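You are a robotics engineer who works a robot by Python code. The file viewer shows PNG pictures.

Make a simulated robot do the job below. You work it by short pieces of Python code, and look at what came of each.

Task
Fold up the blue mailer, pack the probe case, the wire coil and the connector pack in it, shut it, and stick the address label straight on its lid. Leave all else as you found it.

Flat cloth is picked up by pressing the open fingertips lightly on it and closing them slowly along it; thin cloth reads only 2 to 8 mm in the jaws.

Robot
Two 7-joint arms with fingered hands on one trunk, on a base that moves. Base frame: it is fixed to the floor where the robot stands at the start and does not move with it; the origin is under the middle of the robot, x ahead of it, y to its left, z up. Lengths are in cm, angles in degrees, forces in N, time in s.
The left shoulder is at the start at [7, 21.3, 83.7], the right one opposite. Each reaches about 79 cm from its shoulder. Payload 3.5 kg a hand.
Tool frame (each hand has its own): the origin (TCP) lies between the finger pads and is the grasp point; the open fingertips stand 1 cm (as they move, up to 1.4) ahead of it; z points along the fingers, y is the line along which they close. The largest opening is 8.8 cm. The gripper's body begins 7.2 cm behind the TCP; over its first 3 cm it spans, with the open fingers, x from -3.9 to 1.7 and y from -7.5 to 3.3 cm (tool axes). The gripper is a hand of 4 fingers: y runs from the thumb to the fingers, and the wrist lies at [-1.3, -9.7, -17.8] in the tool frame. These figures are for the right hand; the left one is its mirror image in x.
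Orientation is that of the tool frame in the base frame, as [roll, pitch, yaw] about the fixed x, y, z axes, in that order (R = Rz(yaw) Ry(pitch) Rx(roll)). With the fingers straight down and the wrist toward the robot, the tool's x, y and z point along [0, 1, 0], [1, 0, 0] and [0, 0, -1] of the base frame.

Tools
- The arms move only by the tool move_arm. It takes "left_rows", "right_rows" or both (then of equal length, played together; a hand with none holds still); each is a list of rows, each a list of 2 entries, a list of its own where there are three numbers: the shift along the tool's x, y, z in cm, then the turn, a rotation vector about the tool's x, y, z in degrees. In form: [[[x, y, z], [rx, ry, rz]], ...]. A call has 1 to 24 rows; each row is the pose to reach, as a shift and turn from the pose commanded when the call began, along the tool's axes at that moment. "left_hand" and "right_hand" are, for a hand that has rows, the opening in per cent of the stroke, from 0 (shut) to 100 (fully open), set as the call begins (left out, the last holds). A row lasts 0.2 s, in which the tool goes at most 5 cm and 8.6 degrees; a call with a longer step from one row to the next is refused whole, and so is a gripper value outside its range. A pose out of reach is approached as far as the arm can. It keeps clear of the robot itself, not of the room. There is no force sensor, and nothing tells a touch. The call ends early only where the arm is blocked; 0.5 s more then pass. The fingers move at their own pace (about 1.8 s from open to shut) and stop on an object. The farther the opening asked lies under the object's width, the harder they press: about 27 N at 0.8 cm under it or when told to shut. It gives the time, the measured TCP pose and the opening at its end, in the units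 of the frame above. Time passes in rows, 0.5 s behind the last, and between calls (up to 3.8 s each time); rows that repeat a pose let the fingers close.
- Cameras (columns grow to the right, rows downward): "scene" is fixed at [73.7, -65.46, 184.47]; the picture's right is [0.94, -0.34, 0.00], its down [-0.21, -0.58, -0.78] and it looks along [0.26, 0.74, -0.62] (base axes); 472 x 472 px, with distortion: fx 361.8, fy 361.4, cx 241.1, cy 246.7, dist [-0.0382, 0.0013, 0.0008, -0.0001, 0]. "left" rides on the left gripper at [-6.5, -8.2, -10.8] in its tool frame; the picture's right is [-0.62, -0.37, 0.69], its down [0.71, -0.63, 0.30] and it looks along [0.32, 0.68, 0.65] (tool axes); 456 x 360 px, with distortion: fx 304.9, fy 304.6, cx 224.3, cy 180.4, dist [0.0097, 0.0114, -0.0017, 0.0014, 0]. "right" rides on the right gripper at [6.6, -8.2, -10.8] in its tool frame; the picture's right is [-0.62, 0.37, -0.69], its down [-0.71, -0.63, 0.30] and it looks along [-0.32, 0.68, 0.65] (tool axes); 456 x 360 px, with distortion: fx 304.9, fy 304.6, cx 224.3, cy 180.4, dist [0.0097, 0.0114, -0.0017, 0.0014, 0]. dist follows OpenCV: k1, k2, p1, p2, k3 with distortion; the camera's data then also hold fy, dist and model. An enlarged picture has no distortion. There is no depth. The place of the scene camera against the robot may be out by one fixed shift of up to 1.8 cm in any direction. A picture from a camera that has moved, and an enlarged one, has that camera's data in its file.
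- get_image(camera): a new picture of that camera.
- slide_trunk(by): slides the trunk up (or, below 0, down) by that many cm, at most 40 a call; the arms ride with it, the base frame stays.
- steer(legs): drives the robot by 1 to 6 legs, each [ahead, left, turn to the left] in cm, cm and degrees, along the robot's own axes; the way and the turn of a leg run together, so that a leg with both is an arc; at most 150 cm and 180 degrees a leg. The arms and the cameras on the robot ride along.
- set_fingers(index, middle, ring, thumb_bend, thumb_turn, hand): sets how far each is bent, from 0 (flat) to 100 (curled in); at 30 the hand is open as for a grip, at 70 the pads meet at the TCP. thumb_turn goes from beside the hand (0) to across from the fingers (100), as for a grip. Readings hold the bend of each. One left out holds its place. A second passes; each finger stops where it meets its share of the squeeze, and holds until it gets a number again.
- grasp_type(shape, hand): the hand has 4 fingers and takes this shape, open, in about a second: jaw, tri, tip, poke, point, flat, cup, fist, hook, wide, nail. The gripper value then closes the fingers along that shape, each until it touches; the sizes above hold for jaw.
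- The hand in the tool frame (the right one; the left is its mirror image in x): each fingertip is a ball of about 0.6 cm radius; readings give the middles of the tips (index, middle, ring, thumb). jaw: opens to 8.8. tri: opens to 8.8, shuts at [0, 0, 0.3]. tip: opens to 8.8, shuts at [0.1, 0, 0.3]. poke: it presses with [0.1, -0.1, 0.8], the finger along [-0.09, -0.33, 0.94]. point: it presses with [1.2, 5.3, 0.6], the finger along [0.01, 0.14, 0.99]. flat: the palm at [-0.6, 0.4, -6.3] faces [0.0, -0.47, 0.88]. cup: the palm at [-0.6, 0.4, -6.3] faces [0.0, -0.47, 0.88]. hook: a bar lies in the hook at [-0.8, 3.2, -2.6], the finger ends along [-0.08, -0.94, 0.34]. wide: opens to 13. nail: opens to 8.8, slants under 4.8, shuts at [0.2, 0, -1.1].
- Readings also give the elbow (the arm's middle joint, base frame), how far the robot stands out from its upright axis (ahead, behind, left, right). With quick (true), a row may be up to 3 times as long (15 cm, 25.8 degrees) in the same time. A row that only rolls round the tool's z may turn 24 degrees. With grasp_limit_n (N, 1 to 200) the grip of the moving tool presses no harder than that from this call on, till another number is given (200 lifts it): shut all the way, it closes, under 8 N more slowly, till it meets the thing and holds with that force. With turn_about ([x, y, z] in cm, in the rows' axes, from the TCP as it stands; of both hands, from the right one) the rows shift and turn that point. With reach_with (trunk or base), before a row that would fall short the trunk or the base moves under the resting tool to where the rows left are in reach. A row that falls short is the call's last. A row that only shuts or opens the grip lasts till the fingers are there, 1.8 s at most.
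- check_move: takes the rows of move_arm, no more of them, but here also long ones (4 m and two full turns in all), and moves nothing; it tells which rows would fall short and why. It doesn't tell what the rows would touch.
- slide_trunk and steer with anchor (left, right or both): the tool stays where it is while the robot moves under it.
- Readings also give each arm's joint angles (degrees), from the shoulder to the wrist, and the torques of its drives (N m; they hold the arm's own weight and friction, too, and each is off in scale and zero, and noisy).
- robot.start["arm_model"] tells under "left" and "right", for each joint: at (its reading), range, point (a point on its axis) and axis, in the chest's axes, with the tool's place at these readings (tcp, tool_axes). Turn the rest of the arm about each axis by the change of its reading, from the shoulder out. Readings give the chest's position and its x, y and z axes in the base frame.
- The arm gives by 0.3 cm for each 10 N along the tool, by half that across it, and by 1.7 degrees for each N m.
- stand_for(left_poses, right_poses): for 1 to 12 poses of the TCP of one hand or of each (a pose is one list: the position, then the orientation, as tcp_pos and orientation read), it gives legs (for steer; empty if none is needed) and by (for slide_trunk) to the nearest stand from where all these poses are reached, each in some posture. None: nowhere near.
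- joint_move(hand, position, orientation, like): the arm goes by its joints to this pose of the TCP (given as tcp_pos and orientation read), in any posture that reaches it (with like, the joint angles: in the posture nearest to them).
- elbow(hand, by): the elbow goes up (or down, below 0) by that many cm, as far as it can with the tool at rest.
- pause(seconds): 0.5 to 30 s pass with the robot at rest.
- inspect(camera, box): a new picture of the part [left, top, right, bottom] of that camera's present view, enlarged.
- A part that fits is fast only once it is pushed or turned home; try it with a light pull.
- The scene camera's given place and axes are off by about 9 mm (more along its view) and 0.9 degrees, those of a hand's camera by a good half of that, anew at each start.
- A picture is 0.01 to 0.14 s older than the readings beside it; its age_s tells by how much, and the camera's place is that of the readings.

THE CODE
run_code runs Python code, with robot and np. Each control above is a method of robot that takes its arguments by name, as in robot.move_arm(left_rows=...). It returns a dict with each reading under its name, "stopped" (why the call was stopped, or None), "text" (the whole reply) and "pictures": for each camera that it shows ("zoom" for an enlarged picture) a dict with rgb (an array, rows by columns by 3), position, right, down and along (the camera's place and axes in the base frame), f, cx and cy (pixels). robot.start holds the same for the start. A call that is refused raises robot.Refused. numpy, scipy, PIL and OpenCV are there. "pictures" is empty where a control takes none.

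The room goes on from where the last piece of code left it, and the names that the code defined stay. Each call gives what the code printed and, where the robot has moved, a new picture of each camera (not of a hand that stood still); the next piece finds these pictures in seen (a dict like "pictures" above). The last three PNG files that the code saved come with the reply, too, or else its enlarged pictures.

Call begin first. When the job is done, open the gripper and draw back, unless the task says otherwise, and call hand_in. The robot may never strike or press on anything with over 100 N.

Request:
begin()

```text
The code runs in /workdir/runs/start0.
clock: 0.0
left_tcp_pos: [43.26, 38.53, 99.51]
left_orientation: [-179.9, 0.0, 90.0]
left_gripper_width: 8.78
left_shape: jaw
left_bend: [30.0, 30.0, 30.0, 30.0, 97.0]
left_fingertips: [[-0.51, 4.87, 0.19], [0.91, 5.05, 0.29], [2.3, 5.03, 0.0], [-0.07, -5.01, 0.08]]
left_joint angles: [169.8, 0.2, -57.1, 76.6, -69.3, -48.8, 16.8]
left_joint torques: [8.13, -5.53, -1.89, -4.1, 0.25, 0.48, -0.01]
left_elbow: [13.63, 23.55, 112.24]
right_tcp_pos: [49.81, -35.72, 94.75]
right_orientation: [-179.9, 0.0, 90.0]
right_gripper_width: 8.77
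right_shape: jaw
right_bend: [30.0, 30.0, 30.0, 30.0, 97.0]
right_fingertips: [[0.53, 4.94, 0.12], [-0.93, 5.04, 0.23], [-2.3, 5.06, 0.02], [0.05, -5.03, 0.15]]
right_joint angles: [162.4, -2.7, -50.1, 80.2, -58.3, -40.9, 13.6]
right_joint torques: [10.28, -2.52, -0.96, -5.36, 0.3, 0.51, 0.1]
right_elbow: [17.47, -22.22, 111.26]
trunk travel left (down, up): [-40.0, 44.0]
robot x, y, heading: [0.03, 0.31, 0.1]
stands out: [56.3, 26.5, 46.2, 42.7]
chest position: [0.2, 0.0, 83.68]
chest axes: [[1.0, 0.0, -0.0023], [0.0, 1.0, -0.0002], [0.0023, 0.0002, 1.0]]
at 0 s; pictures: scene, right, left
```

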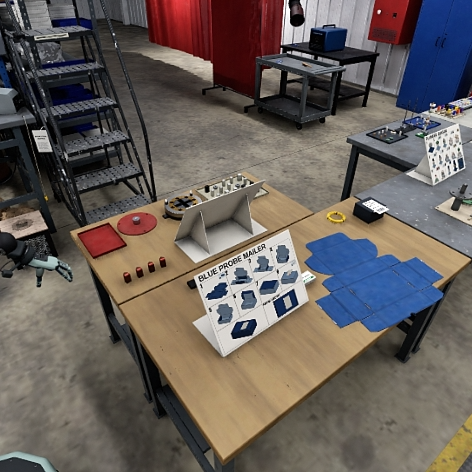

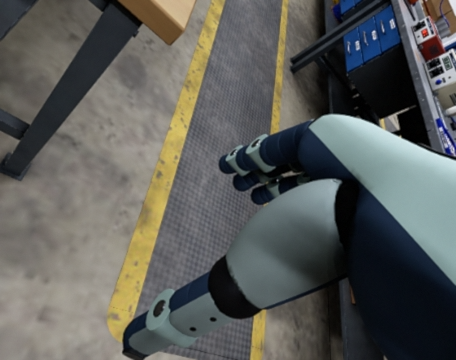

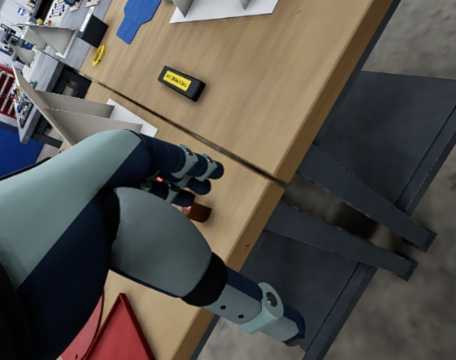

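```python
import pickle
print(robot.start.keys())
print(robot.start['arm_model'])
from PIL import Image
a=robot.inspect(camera='scene',box=[185,220,325,360])
b=robot.inspect(camera='scene',box=[290,185,472,345])
print(a['text'])
print({k:v for k,v in a['pictures']['zoom'].items() if k!='rgb'}, a['pictures']['zoom']['rgb'].shape)
```

```text
dict_keys(['stopped', 'text', 'clock', 'left_tcp_pos', 'left_orientation', 'left_gripper_width', 'left_shape', 'left_bend', 'left_fingertips', 'left_joint angles', 'left_joint torques', 'left_elbow', 'right_tcp_pos', 'right_orientation', 'right_gripper_width', 'right_shape', 'right_bend', 'right_fingertips', 'right_joint angles', 'right_joint torques', 'right_elbow', 'trunk travel left (down, up)', 'robot x, y, heading', 'stands out', 'chest position', 'chest axes', 'pictures', 'arm_model'])
{'left': {'at': [169.78, 0.21, -57.14, 76.64, -69.27, -48.82, 16.82], 'range': [[-66.0, 170.0], [-23.0, 147.0], [-147.0, 147.0], [2.0, 144.0], [-84.0, 84.0], [-115.0, 115.0], [-172.0, 172.0]], 'point': [[6.81, 14.53, 0.03], [6.81, 21.28, 0.03], [8.36, 21.31, 8.75], [13.53, 23.81, 28.8], [26.07, 41.39, 34.57], [33.09, 39.81, 33.92], [36.42, 39.81, 29.54]], 'axis': [[0.0, -1.0, -0.0002], [-0.9845, 0.0, 0.1752], [-0.1752, -0.0036, -0.9845], [-0.8273, 0.5426, 0.1453], [0.0472, -0.1906, 0.9805], [-0.2306, -0.9572, -0.1749], [-0.6044, 0.0, 0.7967]], 'slides': [False, False, False, False, False, False, False], 'tcp': [42.84, 38.55, 16.17], 'tool_axes': [[0.0001, 1.0, 0.0], [1.0, -0.0001, 0.0033], [0.0033, 0.0, -1.0]]}, 'right': {'at': [162.4, -2.73, -50.06, 80.18, -58.33, -40.9, 13.59], 'range': [[-66.0, 170.0], [-23.0, 147.0], [-147.0, 147.0], [2.0, 144.0], [-84.0, 84.0], [-115.0, 115.0], [-172.0, 172.0]], 'point': [[6.81, -14.55, 0.03], [6.81, -21.3,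 0.03], [9.47, -20.88, 8.46], [17.46, -22.11, 27.69], [32.76, -38.14, 30.63], [39.73, -37.03, 29.06], [43.05, -37.03, 24.68]], 'axis': [[0.0, -1.0, -0.0002], [0.9538, 0.0, -0.3003], [0.2999, 0.0475, 0.9528], [0.7221, 0.6413, -0.2593], [-0.1892, -0.1775, -0.9658], [0.1872, -0.972, 0.142], [0.6047, 0.0001, -0.7965]], 'slides': [False, False, False, False, False, False, False], 'tcp': [49.48, -35.77, 11.31], 'tool_axes': [[0.0, 1.0, 0.0002], [1.0, 0.0, 0.0036], [0.0036, 0.0002, -1.0]]}}
3.35 times; it has an f, cx and cy of its own
{'position': array([ 73.7 , -65.46, 184.47]), 'right': array([ 0.9415, -0.3369,  0.    ]), 'down': array([-0.2091, -0.5844, -0.7841]), 'along': array([ 0.2641,  0.7382, -0.6207]), 'f': 1213.1, 'cx': 188.9, 'cy': 89.8, 'age_s': 0.028} (472, 472, 3)
at 0 s; pictures: 002_zoom.png, 003_zoom.png
```

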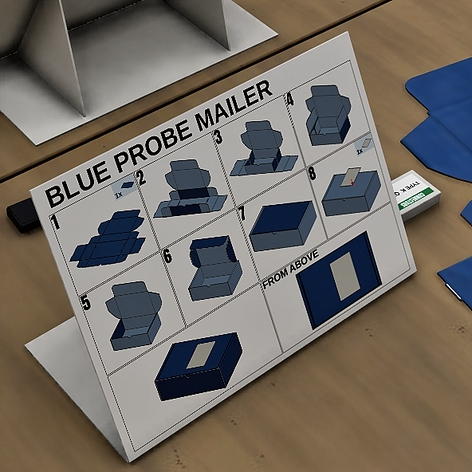

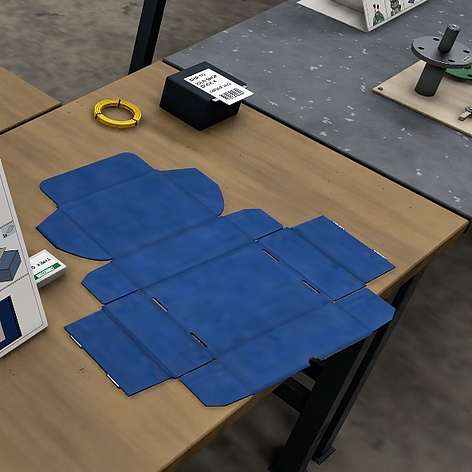

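```python
def zoom(cam,box,name=None,size=None):
    r=robot.inspect(camera=cam,box=box)
    p=r['pictures']['zoom']
    if name:
        im=Image.fromarray(p['rgb'])
        if size: im=im.resize((size,int(size*im.size[1]/im.size[0])),Image.LANCZOS)
        im.save(name)
    return p
zoom('scene',[195,255,260,320],'a.png',900)
zoom('scene',[240,235,305,300],'b.png',900)
zoom('scene',[220,275,310,365],'c.png',900)
```

```text
at 0 s; pictures: a.png, b.png, c.png
```

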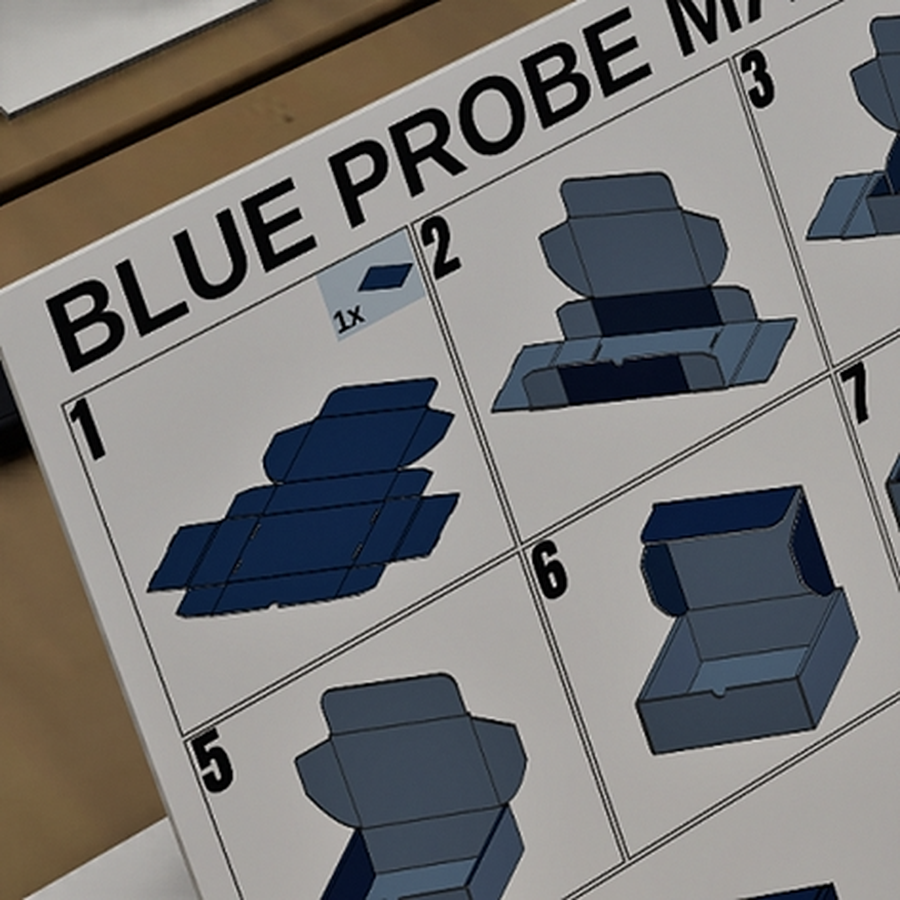

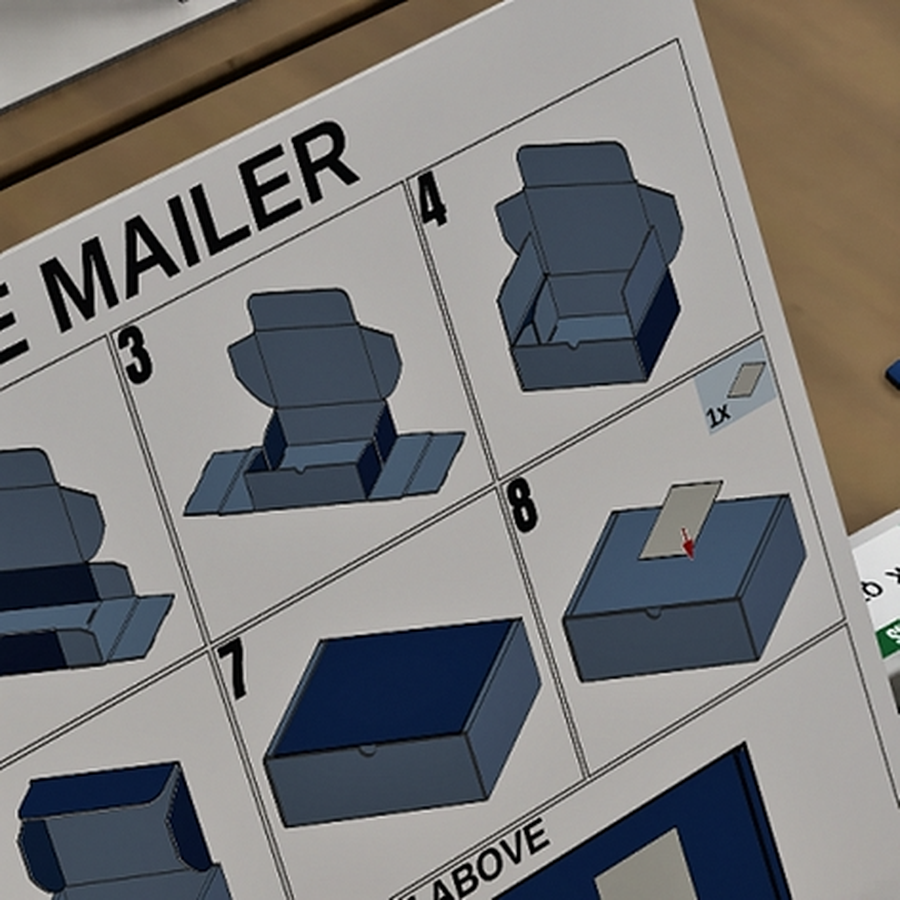

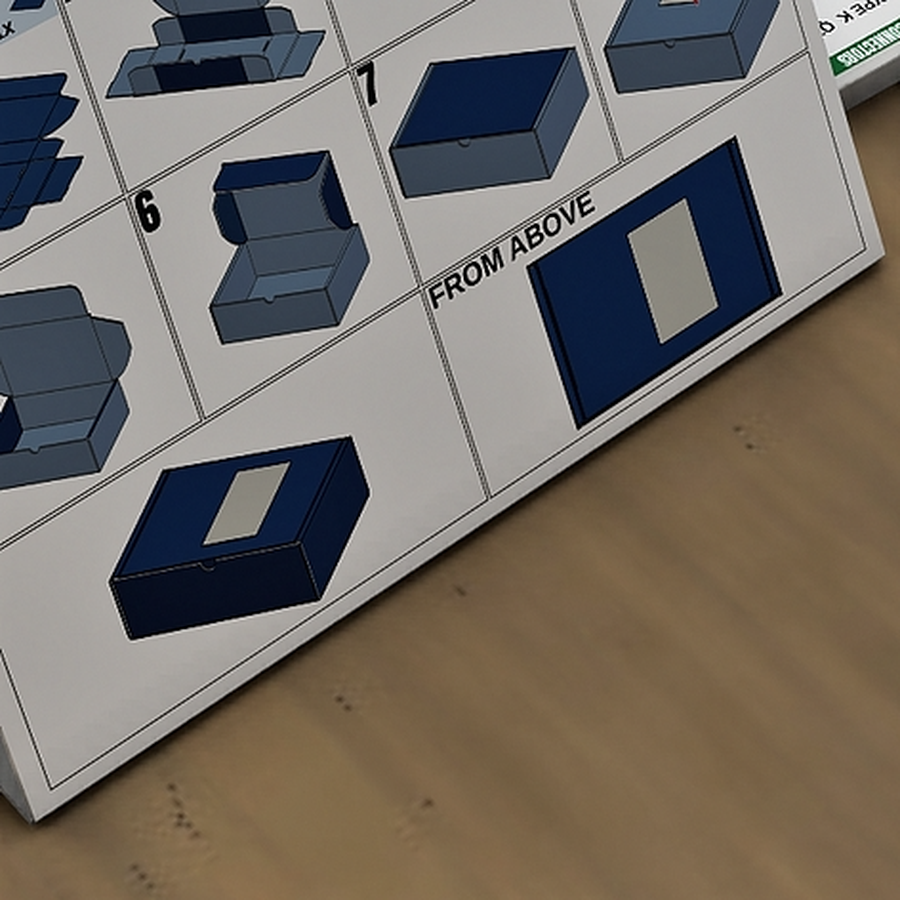

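```python
import cv2, time
from scipy.spatial.transform import Rotation as Rot
np.set_printoptions(precision=2,suppress=True,linewidth=160)
S=robot.start['pictures']
for k,p in S.items(): print(k,{a:b for a,b in p.items() if a!='rgb'})
def ray(p,u,v):
    if 'dist' in p and p['dist'] is not None:
        K=np.array([[p['f'],0,p['cx']],[0,p.get('fy',p['f']),p['cy']],[0,0,1.]])
        x,y=cv2.undistortPoints(np.array([[[u,v]]],float),K,np.array(p['dist'],float))[0,0]
    else:
        x=(u-p['cx'])/p['f']; y=(v-p['cy'])/p['f']
    d=x*np.array(p['right'])+y*np.array(p['down'])+np.array(p['along'])
    return np.array(p['position'],float), d/np.linalg.norm(d)
def onz(p,u,v,z):
    o,d=ray(p,u,v); return o+d*(z-o[2])/d[2]
def proj(p,P):
    P=np.atleast_2d(np.array(P,float))-np.array(p['position'])
    c=np.stack([P@np.array(p['right']),P@np.array(p['down']),P@np.array(p['along'])],1)
    if 'dist' in p and p['dist'] is not None:
        K=np.array([[p['f'],0,p['cx']],[0,p.get('fy',p['f']),p['cy']],[0,0,1.]])
        return cv2.projectPoints(c,np.zeros(3),np.zeros(3),K,np.array(p['dist'],float))[0][:,0]
    return np.stack([p['f']*c[:,0]/c[:,2]+p['cx'],p['f']*c[:,1]/c[:,2]+p['cy']],1)
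def tri(obs):
    A=np.zeros((3,3));b=np.zeros(3)
    for p,u,v in obs:
        o,d=ray(p,u,v);M=np.eye(3)-np.outer(d,d);A+=M;b+=M@o
    X=np.linalg.solve(A,b)
    res=[np.linalg.norm(np.cross(X-ray(p,u,v)[0],ray(p,u,v)[1])) for p,u,v in obs]
    return X,np.array(res)
print(tri([(S['scene'],222,462),(S['right'],170,41)]))
print(tri([(S['scene'],118,305),(S['left'],285,184)]))
for z in (70,72,75):
  print(z,[onz(S['scene'],u,v,z) for u,v in [(222,461),(118,305),(470,260),(353,197),(340,327),(443,293),(306,245)]])
Image.fromarray(S['left']['rgb']).resize((1368,1080),Image.LANCZOS).save('a.png')
Image.fromarray(S['scene']['rgb']).resize((1416,1416),Image.LANCZOS).save('b.png')
```

```text
scene {'position': array([ 73.7 , -65.46, 184.47]), 'right': array([ 0.94, -0.34,  0.  ]), 'down': array([-0.21, -0.58, -0.78]), 'along': array([ 0.26,  0.74, -0.62]), 'f': 361.8, 'cx': 241.1, 'cy': 246.7, 'fy': 361.4, 'dist': array([-0.04,  0.  ,  0.  , -0.  ,  0.  ]), 'model': 'radial', 'age_s': 0.028}
right {'position': array([ 41.57, -29.29, 105.65]), 'right': array([ 0.37, -0.62,  0.69]), 'down': array([-0.63, -0.72, -0.3 ]), 'along': array([ 0.68, -0.33, -0.65]), 'f': 304.9, 'cx': 224.3, 'cy': 180.4, 'fy': 304.6, 'dist': array([ 0.01,  0.01, -0.  ,  0.  ,  0.  ]), 'model': 'radial', 'age_s': 0.035}
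left {'position': array([ 35.05,  32.13, 110.53]), 'right': array([-0.37, -0.62, -0.69]), 'down': array([-0.63,  0.71, -0.3 ]), 'along': array([ 0.68,  0.32, -0.66]), 'f': 304.9, 'cx': 224.3, 'cy': 180.4, 'fy': 304.6, 'dist': array([ 0.01,  0.01, -0.  ,  0.  ,  0.  ]), 'model': 'radial', 'age_s': 0.055}
(array([ 82.46, -24.92,  76.55]), array([0.67, 0.67]))
(array([60.26, 41.25, 78.27]), array([0.87, 0.87]))
70 [array([ 82.96, -22.94,  70.  ]), array([59.65, 50.69, 70.  ]), array([225.48,  22.63,  70.  ]), array([204.55,  94.15,  70.  ]), array([142.18,   8.68,  70.  ]), array([195.61,   9.37,  70.  ]), array([154.26,  60.79,  70.  ])]
72 [array([ 82.8 , -23.69,  72.  ]), array([59.9 , 48.66, 72.  ]), array([222.83,  21.09,  72.  ]), array([202.26,  91.36,  72.  ]), array([140.99,   7.39,  72.  ]), array([193.48,   8.06,  72.  ]), array([152.85,  58.58,  72.  ])]
75 [array([ 82.55, -24.8 ,  75.  ]), array([60.27, 45.62, 75.  ]), array([218.85,  18.78,  75.  ]), array([198.83,  87.18,  75.  ]), array([139.19,   5.44,  75.  ]), array([190.28,   6.1 ,  75.  ]), array([150.74,  55.27,  75.  ])]
at 0 s; pictures: a.png, b.png
```

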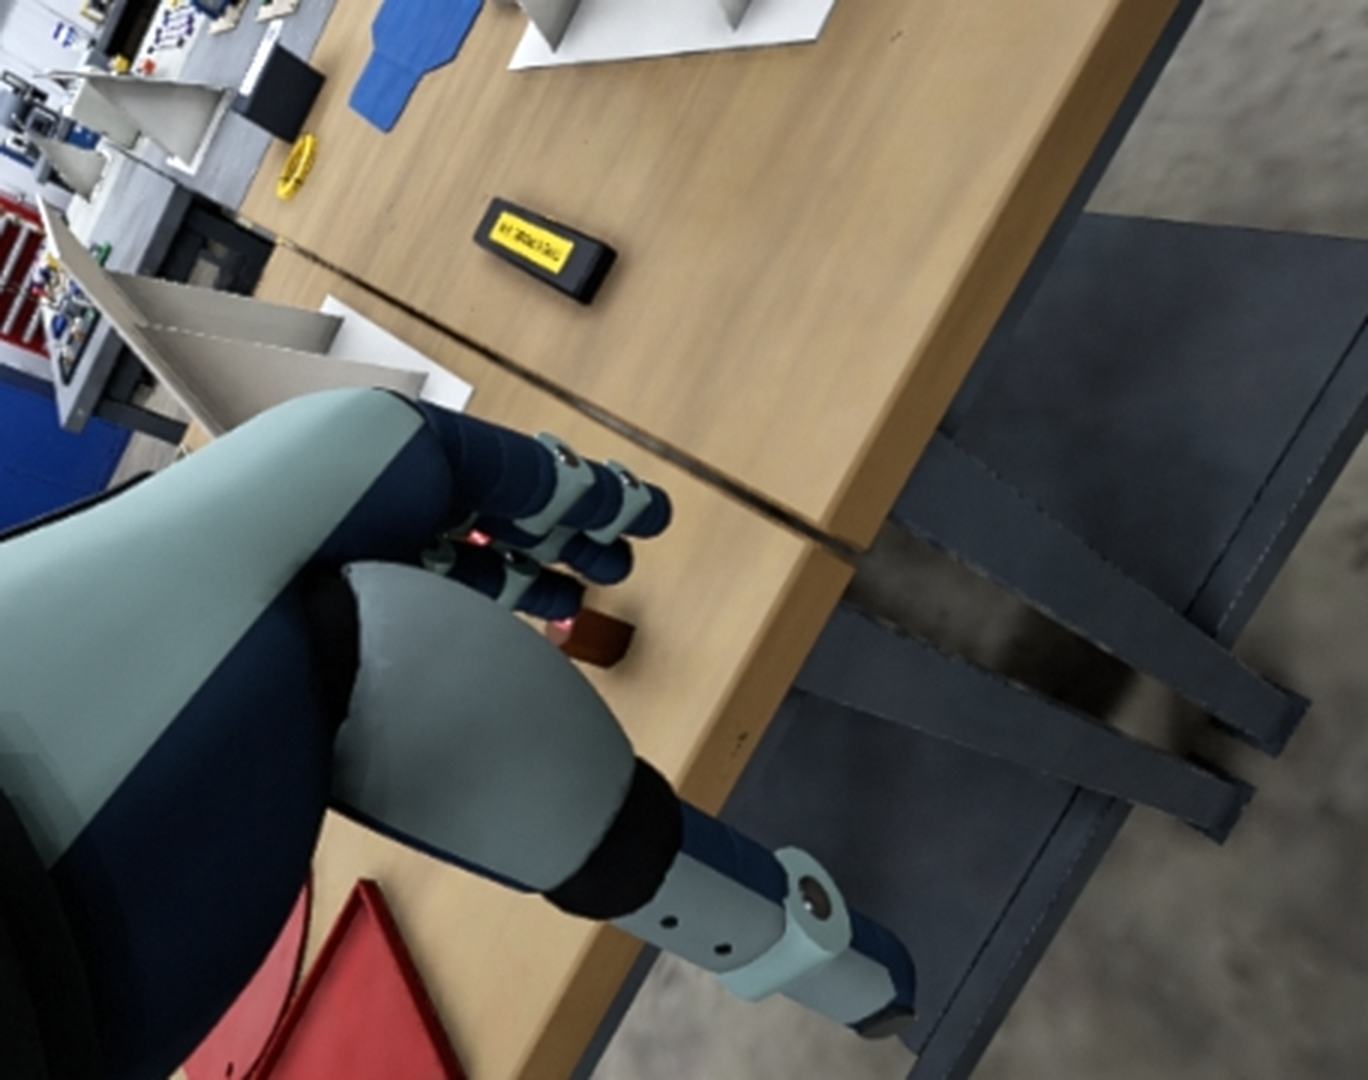

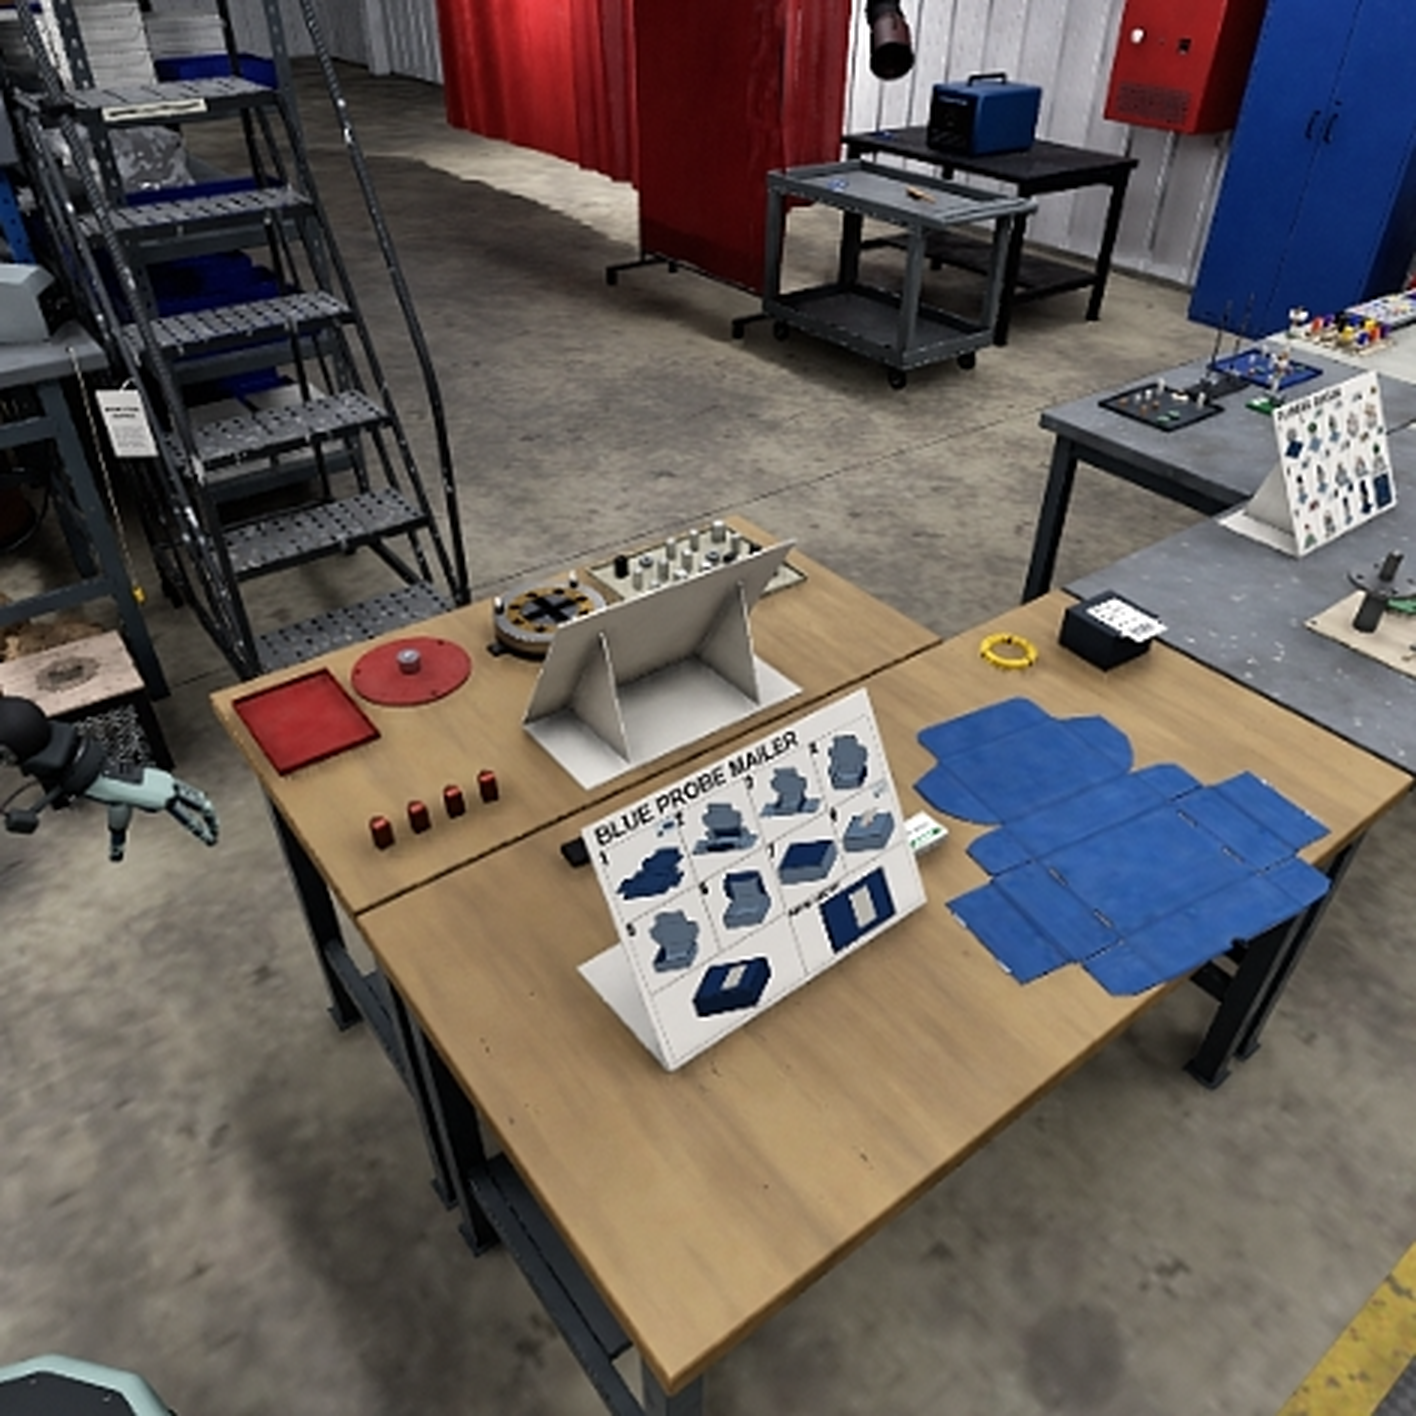

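```python
Z=76.5
for u,v in [(293,66),(330,110),(350,300),(370,355),(113,335),(225,0),(290,0),(258,355)]:
    print((u,v),onz(S['right'],u,v,0))
for u,v in [(400,20),(420,90),(450,160)]:
    print((u,v),onz(S['right'],u,v,85))
print('probe',[onz(S['left'],u/3,v/3,Z+2.5) for u,v in [(497,200),(474,238),(585,292),(610,250)]])
sc=S['scene']
for n,(u,v) in dict(c0=(668,1378),c1=(1416,778),c2=(1062,591),c3=(357,915),card0=(668,1072),card1=(928,903),card2=(578,968),coil=(1008,652),pack=(925,835),notch=(1240,942),tuckL=(917,733),tuckR=(1020,698),sL=(1020,983),sR=(1330,830),disp=(1105,670)).items():
    print(n,onz(sc,u/3,v/3,Z))
Image.fromarray(S['right']['rgb']).resize((1368,1080),Image.LANCZOS).save('a.png')
zoom('scene',[315,185,395,245],'b.png',1000)
zoom('scene',[320,235,460,345],'c.png',1200)
```

```text
(293, 66) [317.47 -83.44   0.  ]
(330, 110) [ 335.77 -144.47   -0.  ]
(350, 300) [ 169.31 -215.7     0.  ]
(370, 355) [ 147.82 -247.23    0.  ]
(113, 335) [ 64.61 -75.38   0.  ]
(225, 0) [277.18  -8.31  -0.  ]
(290, 0) [407.82 -41.42   0.  ]
(258, 355) [  92.9  -142.29    0.  ]
(400, 20) [290.99 -91.77  85.  ]
(420, 90) [ 226.23 -114.46   85.  ]
(450, 160) [ 205.78 -149.99   85.  ]
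probe [array([111.19,  45.8 ,  79.  ]), array([110.79,  49.47,  79.  ]), array([90.5 , 43.91, 79.  ]), array([91.12, 40.74, 79.  ])]
c0 [ 82.74 -25.    76.5 ]
c1 [218.16  17.67  76.5 ]
c2 [197.68  84.89  76.5 ]
c3 [60.83 43.96 76.5 ]
card0 [92.72  6.73 76.5 ]
card1 [133.71  20.27  76.5 ]
card2 [86.59 25.27 76.5 ]
coil [176.27  69.75  76.5 ]
pack [139.63  32.31  76.5 ]
notch [168.95   0.11  76.5 ]
tuckL [149.78  54.14  76.5 ]
tuckR [170.75  56.87  76.5 ]
sL [138.12   4.2   76.5 ]
sR [196.32  12.98  76.5 ]
disp [189.41  59.09  76.5 ]
at 0 s; pictures: a.png, b.png, c.png
```

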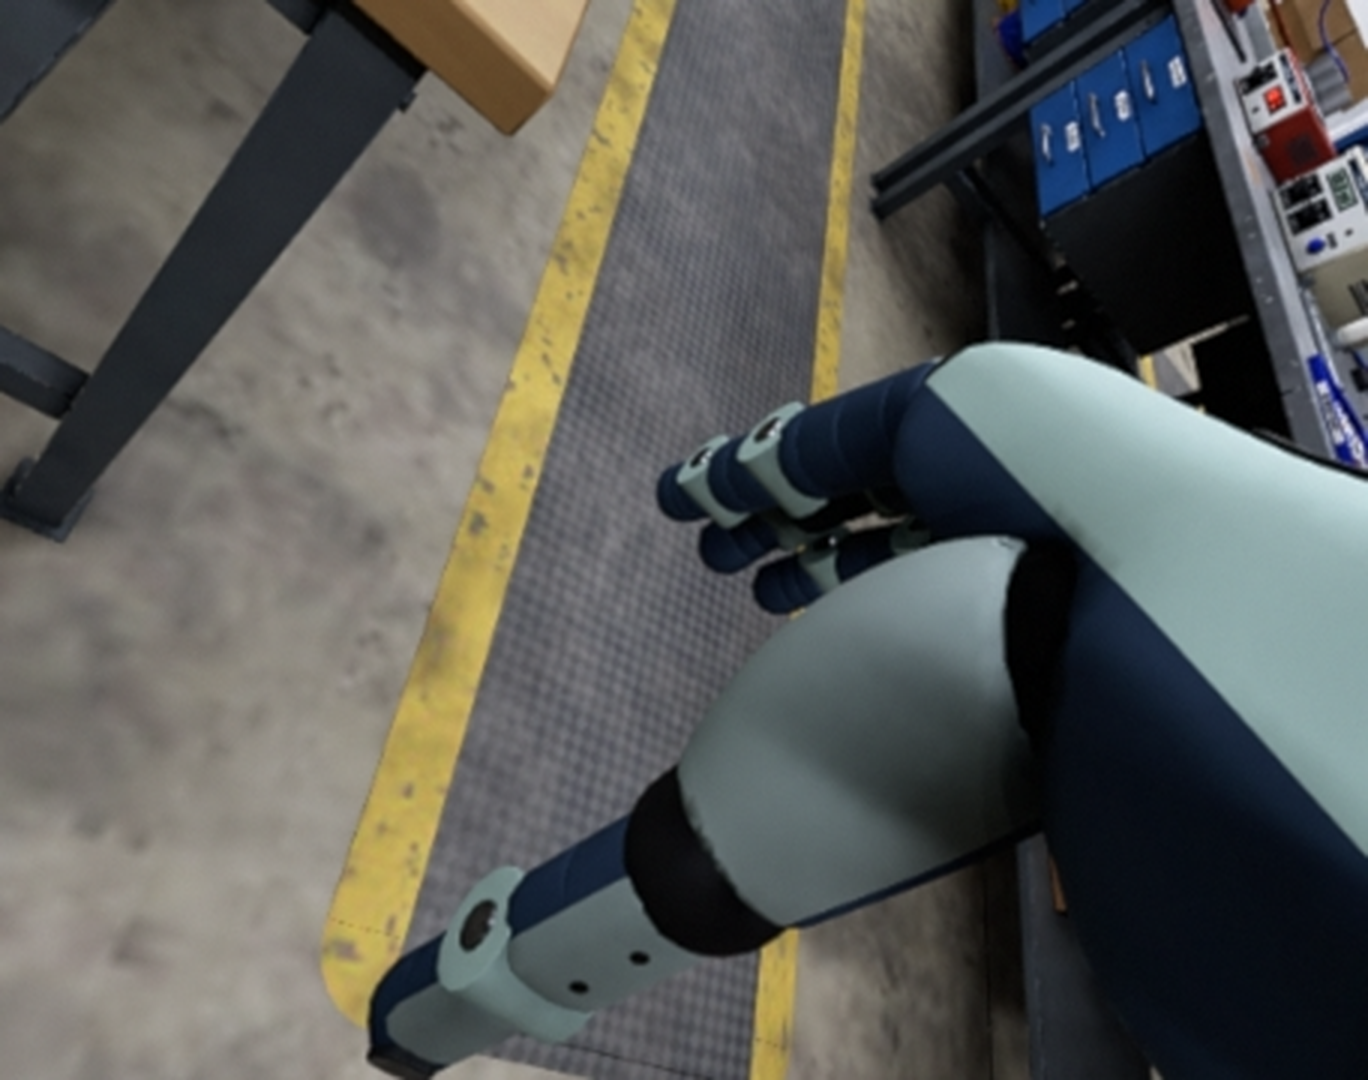

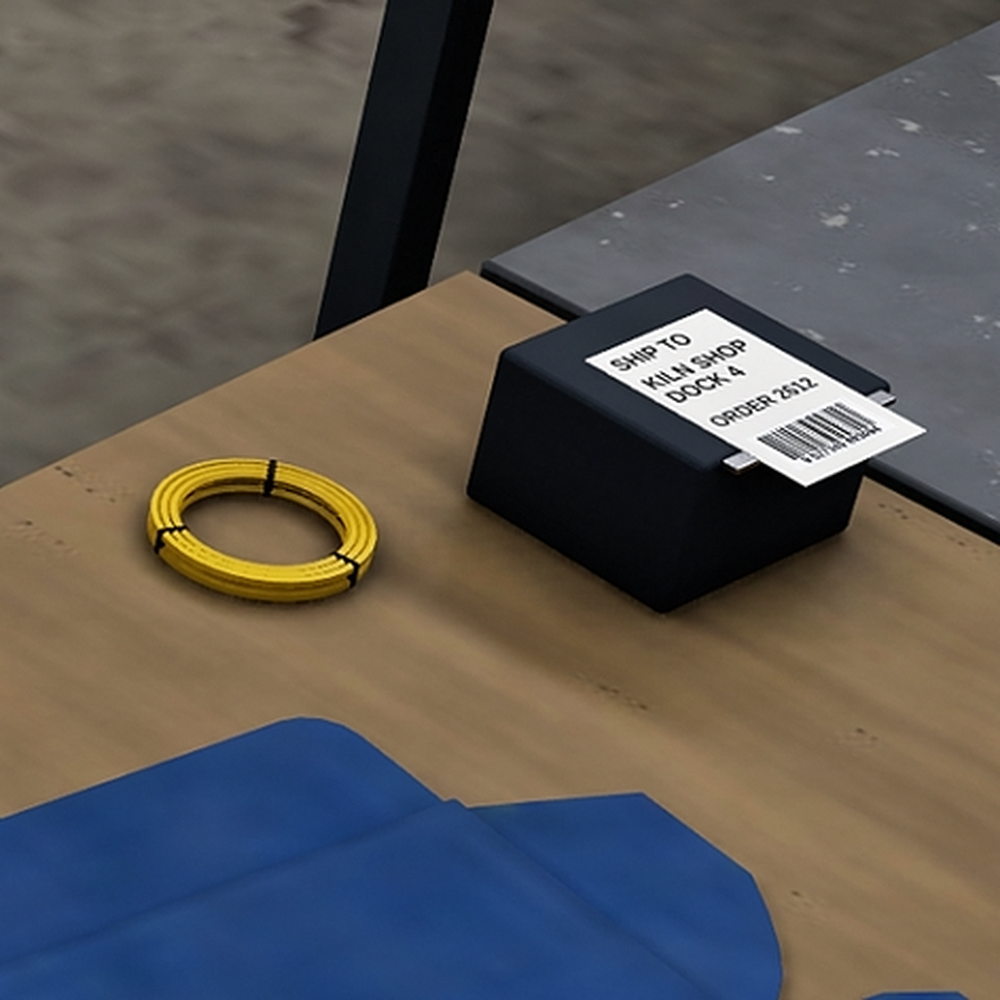

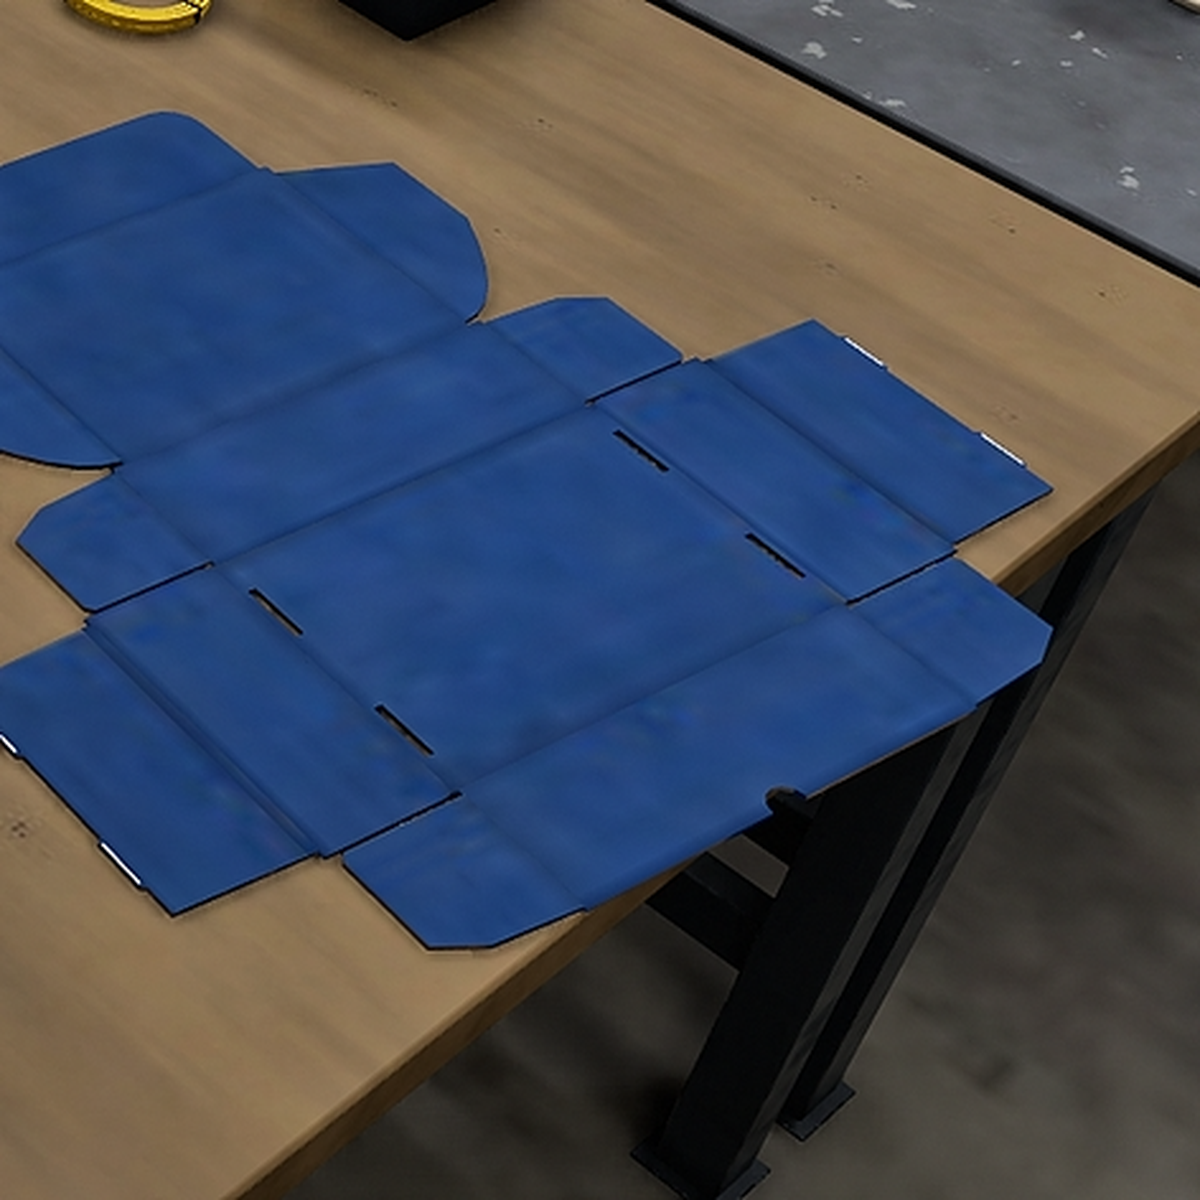

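```python
def ortho(p,cx,cy,ang,w,h,z,res=20,grid=5):
    # top-down view; image right = direction ang, image up = ang+90
    a=np.radians(ang); ex=np.array([np.cos(a),np.sin(a),0]); ey=np.array([-np.sin(a),np.cos(a),0])
    W,H=int(w*res),int(h*res)
    U,V=np.meshgrid((np.arange(W)-W/2)/res,-(np.arange(H)-H/2)/res)
    P=np.array([cx,cy,z])+U[...,None]*ex+V[...,None]*ey
    Q=P.reshape(-1,3)-p['position']
    c=np.stack([Q@p['right'],Q@p['down'],Q@p['along']],1)
    x=c[:,0]/c[:,2]; y=c[:,1]/c[:,2]
    if p.get('dist') is not None:
        k1,k2,p1,p2,k3=p['dist']; r2=x*x+y*y; f=1+k1*r2+k2*r2*r2
        x,y=x*f+2*p1*x*y+p2*(r2+2*x*x), y*f+p1*(r2+2*y*y)+2*p2*x*y
    mx=(p['f']*x+p['cx']); my=(p.get('fy',p['f'])*y+p['cy']); mx[c[:,2]<=0]=-10
    im=cv2.remap(p['rgb'],mx.reshape(H,W).astype(np.float32),my.reshape(H,W).astype(np.float32),cv2.INTER_CUBIC)
    if grid:
        for g in np.arange(-200,200,grid):
            X=int(W/2+g*res); Y=int(H/2-g*res)
            if 0<=X<W: cv2.line(im,(X,0),(X,10),(255,255,0),1); cv2.putText(im,'%g'%g,(X-8,24),0,0.4,(255,255,0),1)
            if 0<=Y<H: cv2.line(im,(0,Y),(10,Y),(255,255,0),1); cv2.putText(im,'%g'%g,(12,Y+4),0,0.4,(255,255,0),1)
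    return im
p=zoom('scene',[295,210,455,345])
im=ortho(p,165,27,8.5,70,66,76.8,res=18)
im=np.clip(im.astype(float)*1.6,0,255).astype(np.uint8)
Image.fromarray(im).save('a.png')
```

```text
at 0 s; pictures: a.png
```

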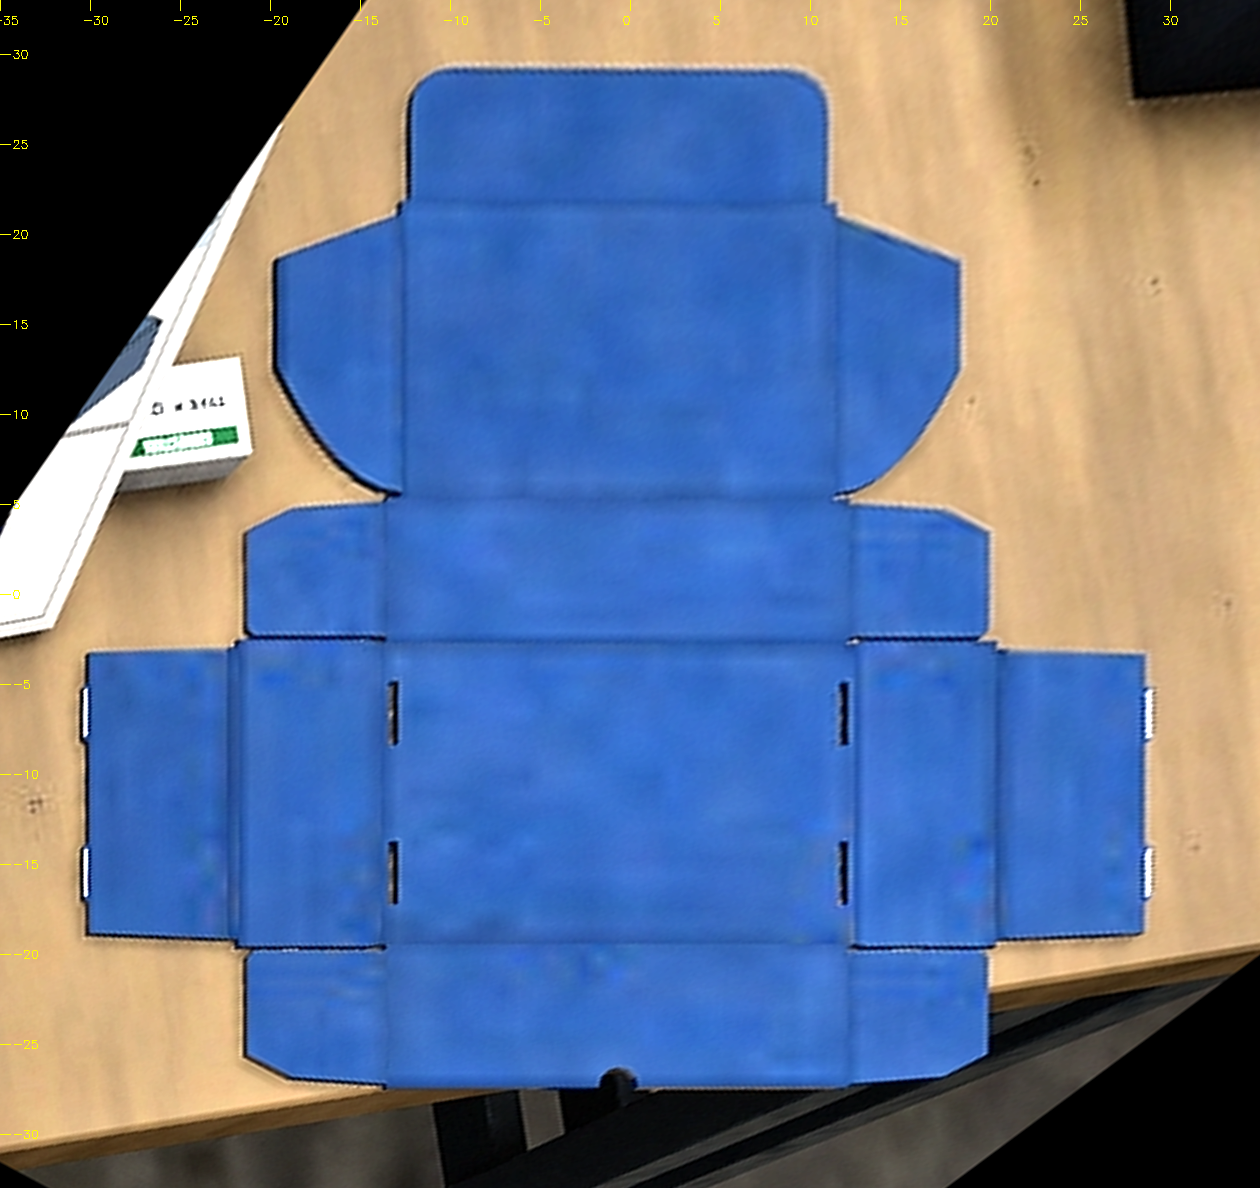

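```python
AM=robot.start['arm_model']
last=dict(robot.start)
def Rm(o): return Rot.from_euler('xyz',o,degrees=True).as_matrix()
def eul(R): return Rot.from_matrix(R).as_euler('xyz',degrees=True)
def rv(ax,deg):
    ax=np.array(ax,float); return Rot.from_rotvec(ax/np.linalg.norm(ax)*np.radians(deg)).as_matrix()
def meas(h): return np.array(last[h+'_tcp_pos'],float),Rm(last[h+'_orientation'])
cmd={h:meas(h) for h in ('left','right')}
def upd(r):
    for k,v in r.items():
        if k!='pictures': last[k]=v
    if r.get('stopped'): print('STOPPED:',r['stopped'])
    return r
def sync(hs=('left','right')):
    for h in hs: cmd[h]=meas(h)
def fk(h,q):
    m=AM[h]; R=np.eye(3); t=np.zeros(3); pts=[];axs=[]
    for i in range(7):
        a=np.array(m['axis'][i]); p=np.array(m['point'][i])
        pts.append(R@p+t); axs.append(R@a)
        Ri=rv(a,q[i]-m['at'][i]); t=R@(p-Ri@p)+t; R=R@Ri
    return R@np.array(m['tcp'])+t, R@np.array(m['tool_axes']).T, np.array(pts), np.array(axs)
for h in ('left','right'):
    p,R,pts,axs=fk(h,AM[h]['at']); print(p,np.linalg.norm(np.diff(pts,axis=0),axis=1)); print((pts-p)@R); print(axs@R)
p,R,pts,axs=fk('right',[0,0,0,2,0,0,0]);print(p,R,pts,axs)
print(robot.start['text'][:1500])
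```

```text
[42.84 38.55 16.17] [ 6.75  8.86 20.86 22.35  7.22  5.5 ]
[[-24.02 -36.08  16.02]
 [-17.27 -36.08  16.02]
 [-17.24 -34.5    7.31]
 [-14.74 -29.27 -12.73]
 [  2.84 -16.71 -18.46]
 [  1.26  -9.69 -17.78]
 [  1.26  -6.38 -13.39]]
[[-1.    0.    0.  ]
 [-0.   -0.98 -0.18]
 [-0.   -0.18  0.98]
 [ 0.54 -0.83 -0.15]
 [-0.19  0.05 -0.98]
 [-0.96 -0.23  0.17]
 [-0.   -0.6  -0.8 ]]
[ 49.48 -35.77  11.31] [ 6.75  8.85 20.86 22.35  7.23  5.5 ]
[[ 21.22 -42.71  11.13]
 [ 14.47 -42.71  11.13]
 [ 14.89 -40.02   2.71]
 [ 13.66 -31.96 -16.49]
 [ -2.37 -16.65 -19.38]
 [ -1.26  -9.69 -17.79]
 [ -1.26  -6.38 -13.39]]
[[-1.   -0.    0.  ]
 [-0.    0.95  0.3 ]
 [ 0.05  0.3  -0.95]
 [ 0.64  0.72  0.26]
 [-0.18 -0.19  0.97]
 [-0.97  0.19 -0.14]
 [-0.    0.6   0.8 ]]
[  2.29 -20.02 -78.89] [[ 0.    0.78 -0.63]
 [ 1.    0.    0.  ]
 [ 0.   -0.63 -0.78]] [[  6.81 -14.55   0.03]
 [  6.81 -21.3    0.03]
 [  6.82 -21.3   -8.82]
 [  3.99 -21.3  -29.49]
 [  6.15 -21.28 -51.74]
 [  5.91 -21.29 -58.96]
 [  5.73 -21.28 -64.46]] [[ 0.   -1.   -0.  ]
 [-1.   -0.   -0.  ]
 [ 0.    0.   -1.  ]
 [ 0.    1.    0.  ]
 [-1.   -0.    0.03]
 [ 0.   -1.   -0.  ]
 [-0.03  0.   -1.  ]]
clock: 0.0
left_tcp_pos: [43.26, 38.53, 99.51]
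left_orientation: [-179.9, 0.0, 90.0]
left_gripper_width: 8.78
left_shape: jaw
left_bend: [30.0, 30.0, 30.0, 30.0, 97.0]
left_fingertips: [[-0.51, 4.87, 0.19], [0.91, 5.05, 0.29], [2.3, 5.03, 0.0], [-0.07, -5.01, 0.08]]
left_joint angles: [169.8, 0.2, -57.1, 76.6, -69.3, -48.8, 16.8]
left_joint torques: [8.13, -5.53, -1.89, -4.1, 0.25, 0.48, -0.01]
left_elbow: [13.63, 23.55, 112.24]
right_tcp_pos: [49.81, -35.72, 94.75]
right_orientation: [-179.9, 0.0, 90.0]
right_gripper_width: 8.77
right_shape: jaw
right_bend: [30.0, 30.0, 30.0, 30.0, 97.0]
right_fingertips: [[0.53, 4.94, 0.12], [-0.93, 5.04, 0.23], [-2.3, 5.06, 0.02], [0.05, -5.03, 0.15]]
right_joint angles: [162.4, -2.7, -50.1, 80.2, -58.3, -40.9, 13.6]
right_joint torques: [10.28, -2.52, -0.96, -5.36, 0.3, 0.51, 0.1]
right_elbow: [17.47, -22.22, 111.26]
trunk travel left (down, up): [-40.0, 44.0]
robot x, y, heading: [0.03, 0.31, 0.1]
stands out: [56.3, 26.5, 46.2, 42.7]
chest position: [0.2, 0.0, 83.68]
chest axes: [[1.0, 0.0, -0.0023], [0.0, 1.0, -0.0002], [0.0023, 0.0002, 1.0]]
at 0 s; pictures: none, as the robot has not moved
```

```python
from scipy.spatial.transform import Slerp
from scipy.optimize import least_squares
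def interp(a,b,n):
    (p0,R0),(p1,R1)=a,b
    w=Rot.from_matrix(R0.T@R1).as_rotvec()
    return [(p0+(p1-p0)*t, R0@Rot.from_rotvec(w*t).as_matrix()) for t in np.arange(1,n+1)/n]
def nsteps(a,b,sc,sd):
    return max(1,int(np.ceil(max(np.linalg.norm(b[0]-a[0])/sc, np.degrees(Rot.from_matrix(a[1].T@b[1]).magnitude())/sd)-1e-6)))
def plan(h,wps,sc=3.0,sd=7.0,start=None):
    cur=start or cmd[h]; out=[]
    for w in wps:
        w=(np.array(w[0],float), cur[1] if w[1] is None else np.array(w[1]))
        out+=interp(cur,w,nsteps(cur,w,sc,sd)); cur=w
    return out
def rows_of(h,poses):
    p0,R0=cmd[h]
    return [[[float(x) for x in R0.T@(p-p0)],[float(x) for x in np.degrees(Rot.from_matrix(R0.T@R).as_rotvec())]] for p,R in poses]
lastpics={}
def play(left=None,right=None,lh=None,rh=None,**kw):
    P={h:list(x) for h,x in (('left',left),('right',right)) if x}
    n=max(len(x) for x in P.values())
    for h in P: P[h]+= [P[h][-1]]*(n-len(P[h]))
    nch=int(np.ceil(n/24)); sz=int(np.ceil(n/nch))
    for i in range(0,n,sz):
        a=dict(kw)
        for h in P: a[h+'_rows']=rows_of(h,P[h][i:i+sz])
        if i==0:
            if lh is not None: a['left_hand']=lh
            if rh is not None: a['right_hand']=rh
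        r=upd(robot.move_arm(**a)); lastpics.update(r['pictures'])
        for h in P: cmd[h]=P[h][i:i+sz][-1]
        short=[h for h in P if np.linalg.norm(meas(h)[0]-cmd[h][0])>1.5 or np.degrees(Rot.from_matrix(meas(h)[1].T@cmd[h][1]).magnitude())>6]
        if r.get('stopped') or short:
            print('!! halted',short,[ (h,meas(h)[0]-cmd[h][0]) for h in P]); print(r['text'][:300]); sync(list(P)); raise RuntimeError('halted')
    return r
def go(h,*wps,sc=3.0,sd=7.0,grip=None,**kw):
    return play(**{h:plan(h,wps,sc,sd),h[0]+'h':grip},**kw)
def err(h):
    p,R=meas(h); return p-cmd[h][0], np.degrees(Rot.from_matrix(R@cmd[h][1].T).as_rotvec())
def chest(): return np.array(last['chest position']), np.array(last['chest axes']).T
def ik(h,p,R,q0=None,ch=None,w=0.02,qref=None):
    c,C=ch or chest(); pc=C.T@(np.array(p)-c); Rc=C.T@R
    rg=np.array(AM[h]['range']); 
    q0=np.array(last[h+'_joint angles'] if q0 is None else q0,float); q0=np.clip(q0,rg[:,0]+.5,rg[:,1]-.5)
    mid=rg.mean(1); half=(rg[:,1]-rg[:,0])/2
    def f(q):
        pp,RR,_,_=fk(h,q)
        reg=((q-mid)/half)**3*w*10 if qref is None else (q-qref)*w*0.1
        return np.r_[pp-pc, Rot.from_matrix(RR@Rc.T).as_rotvec()*30, reg]
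    s=least_squares(f,q0,bounds=(rg[:,0],rg[:,1]),max_nfev=60)
    pp,RR,pts,_=fk(h,s.x)
    return s.x, np.linalg.norm(s.fun[:6]), pts@C.T+c
def iks(h,p,R,n=8,ch=None):
    rg=np.array(AM[h]['range']); rs=np.random.RandomState(0); out=[]
    for i in range(n):
        q,e,pts=ik(h,p,R,rg[:,0]+rs.rand(7)*(rg[:,1]-rg[:,0]),ch)
        if e<0.2 and not any(np.abs(q-o[0]).max()<10 for o in out): out.append((q,np.min(np.minimum(q-rg[:,0],rg[:,1]-q)),pts[3]))
    return sorted(out,key=lambda o:-o[1])
def Rdown(yaw):  # fingers down, tool y (thumb->fingers) along world heading yaw
    a=np.radians(yaw); y=np.array([np.cos(a),np.sin(a),0]); z=np.array([0,0,-1.]); return np.stack([np.cross(y,z),y,z],1)
for hz in (100,112,125):
  ch=(np.array([0,0,hz]),np.eye(3))
  for P in ([45,-15,80],[60,-15,80]):
    print(hz,P)
    for o in iks('right',P,Rdown(0),ch=ch): print('   ',o)
```

```text
100 [45, -15, 80]
    (array([133.98,  28.75,  45.4 , 131.39,  53.07,  20.56,   3.18]), np.float64(12.606988702938537), array([ 27.51, -33.7 , 117.26]))
100 [60, -15, 80]
    (array([121.05,  22.75,  46.8 ,  92.29,  44.73,   7.  , -21.24]), np.float64(39.26975643213298), array([ 31.82, -30.78, 112.84]))
    (array([115.6 ,  26.67,  56.93,  91.1 ,  51.99,  10.74, -26.25]), np.float64(32.01040752628331), array([ 32.23, -32.39, 110.52]))
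    (array([ 49.59,   6.49, 147.  ,  86.59, -72.48, 102.85, 139.41]), np.float64(2.842170943040401e-14), array([ 30.87, -23.06,  82.79]))
112 [45, -15, 80]
    (array([107.34,  30.68,  47.74, 123.58,  50.89,  41.29,  -5.57]), np.float64(20.420076195193857), array([ 32.64, -34.52, 118.11]))
    (array([116.69,  19.66,  32.74, 124.28,  38.03,  38.45,   0.65]), np.float64(19.720522344606238), array([ 33.18, -29.76, 122.63]))
112 [60, -15, 80]
    (array([102.26,  23.29,  49.37,  86.22,  38.21,  19.54, -27.87]), np.float64(45.78849150252698), array([ 34.53, -30.96, 116.19]))
    (array([107.89,  17.36,  37.22,  87.21,  30.94,  15.7 , -19.8 ]), np.float64(40.36021306912512), array([ 34.8 , -28.44, 118.71]))
    (array([ 84.27,  31.81,  81.54,  83.65,  52.33,  31.39, -46.26]), np.float64(31.67056328356572), array([ 33.22, -34.43, 109.  ]))
125 [45, -15, 80]
    (array([ 79.97,  33.73,  51.7 , 105.92,  27.56,  51.94, -35.14]), np.float64(38.082254837168065), array([ 31.92, -35.8 , 118.82]))
    (array([ 90.94,  21.18,  33.4 , 106.15,  23.83,  48.25, -17.85]), np.float64(37.849877926580746), array([ 34.94, -30.48, 123.14]))
125 [60, -15, 80]
    (array([ 77.53,  21.69,  59.22,  67.67,  27.54,  25.72, -45.73]), np.float64(44.690959422746616), array([ 34.17, -29.9 , 117.52]))
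    (array([ 84.51,  15.61,  42.33,  68.39,  22.92,  20.93, -31.57]), np.float64(38.61217410529161), array([ 35.43, -27.37, 120.19]))
at 0 s; pictures: none, as the robot has not moved
```

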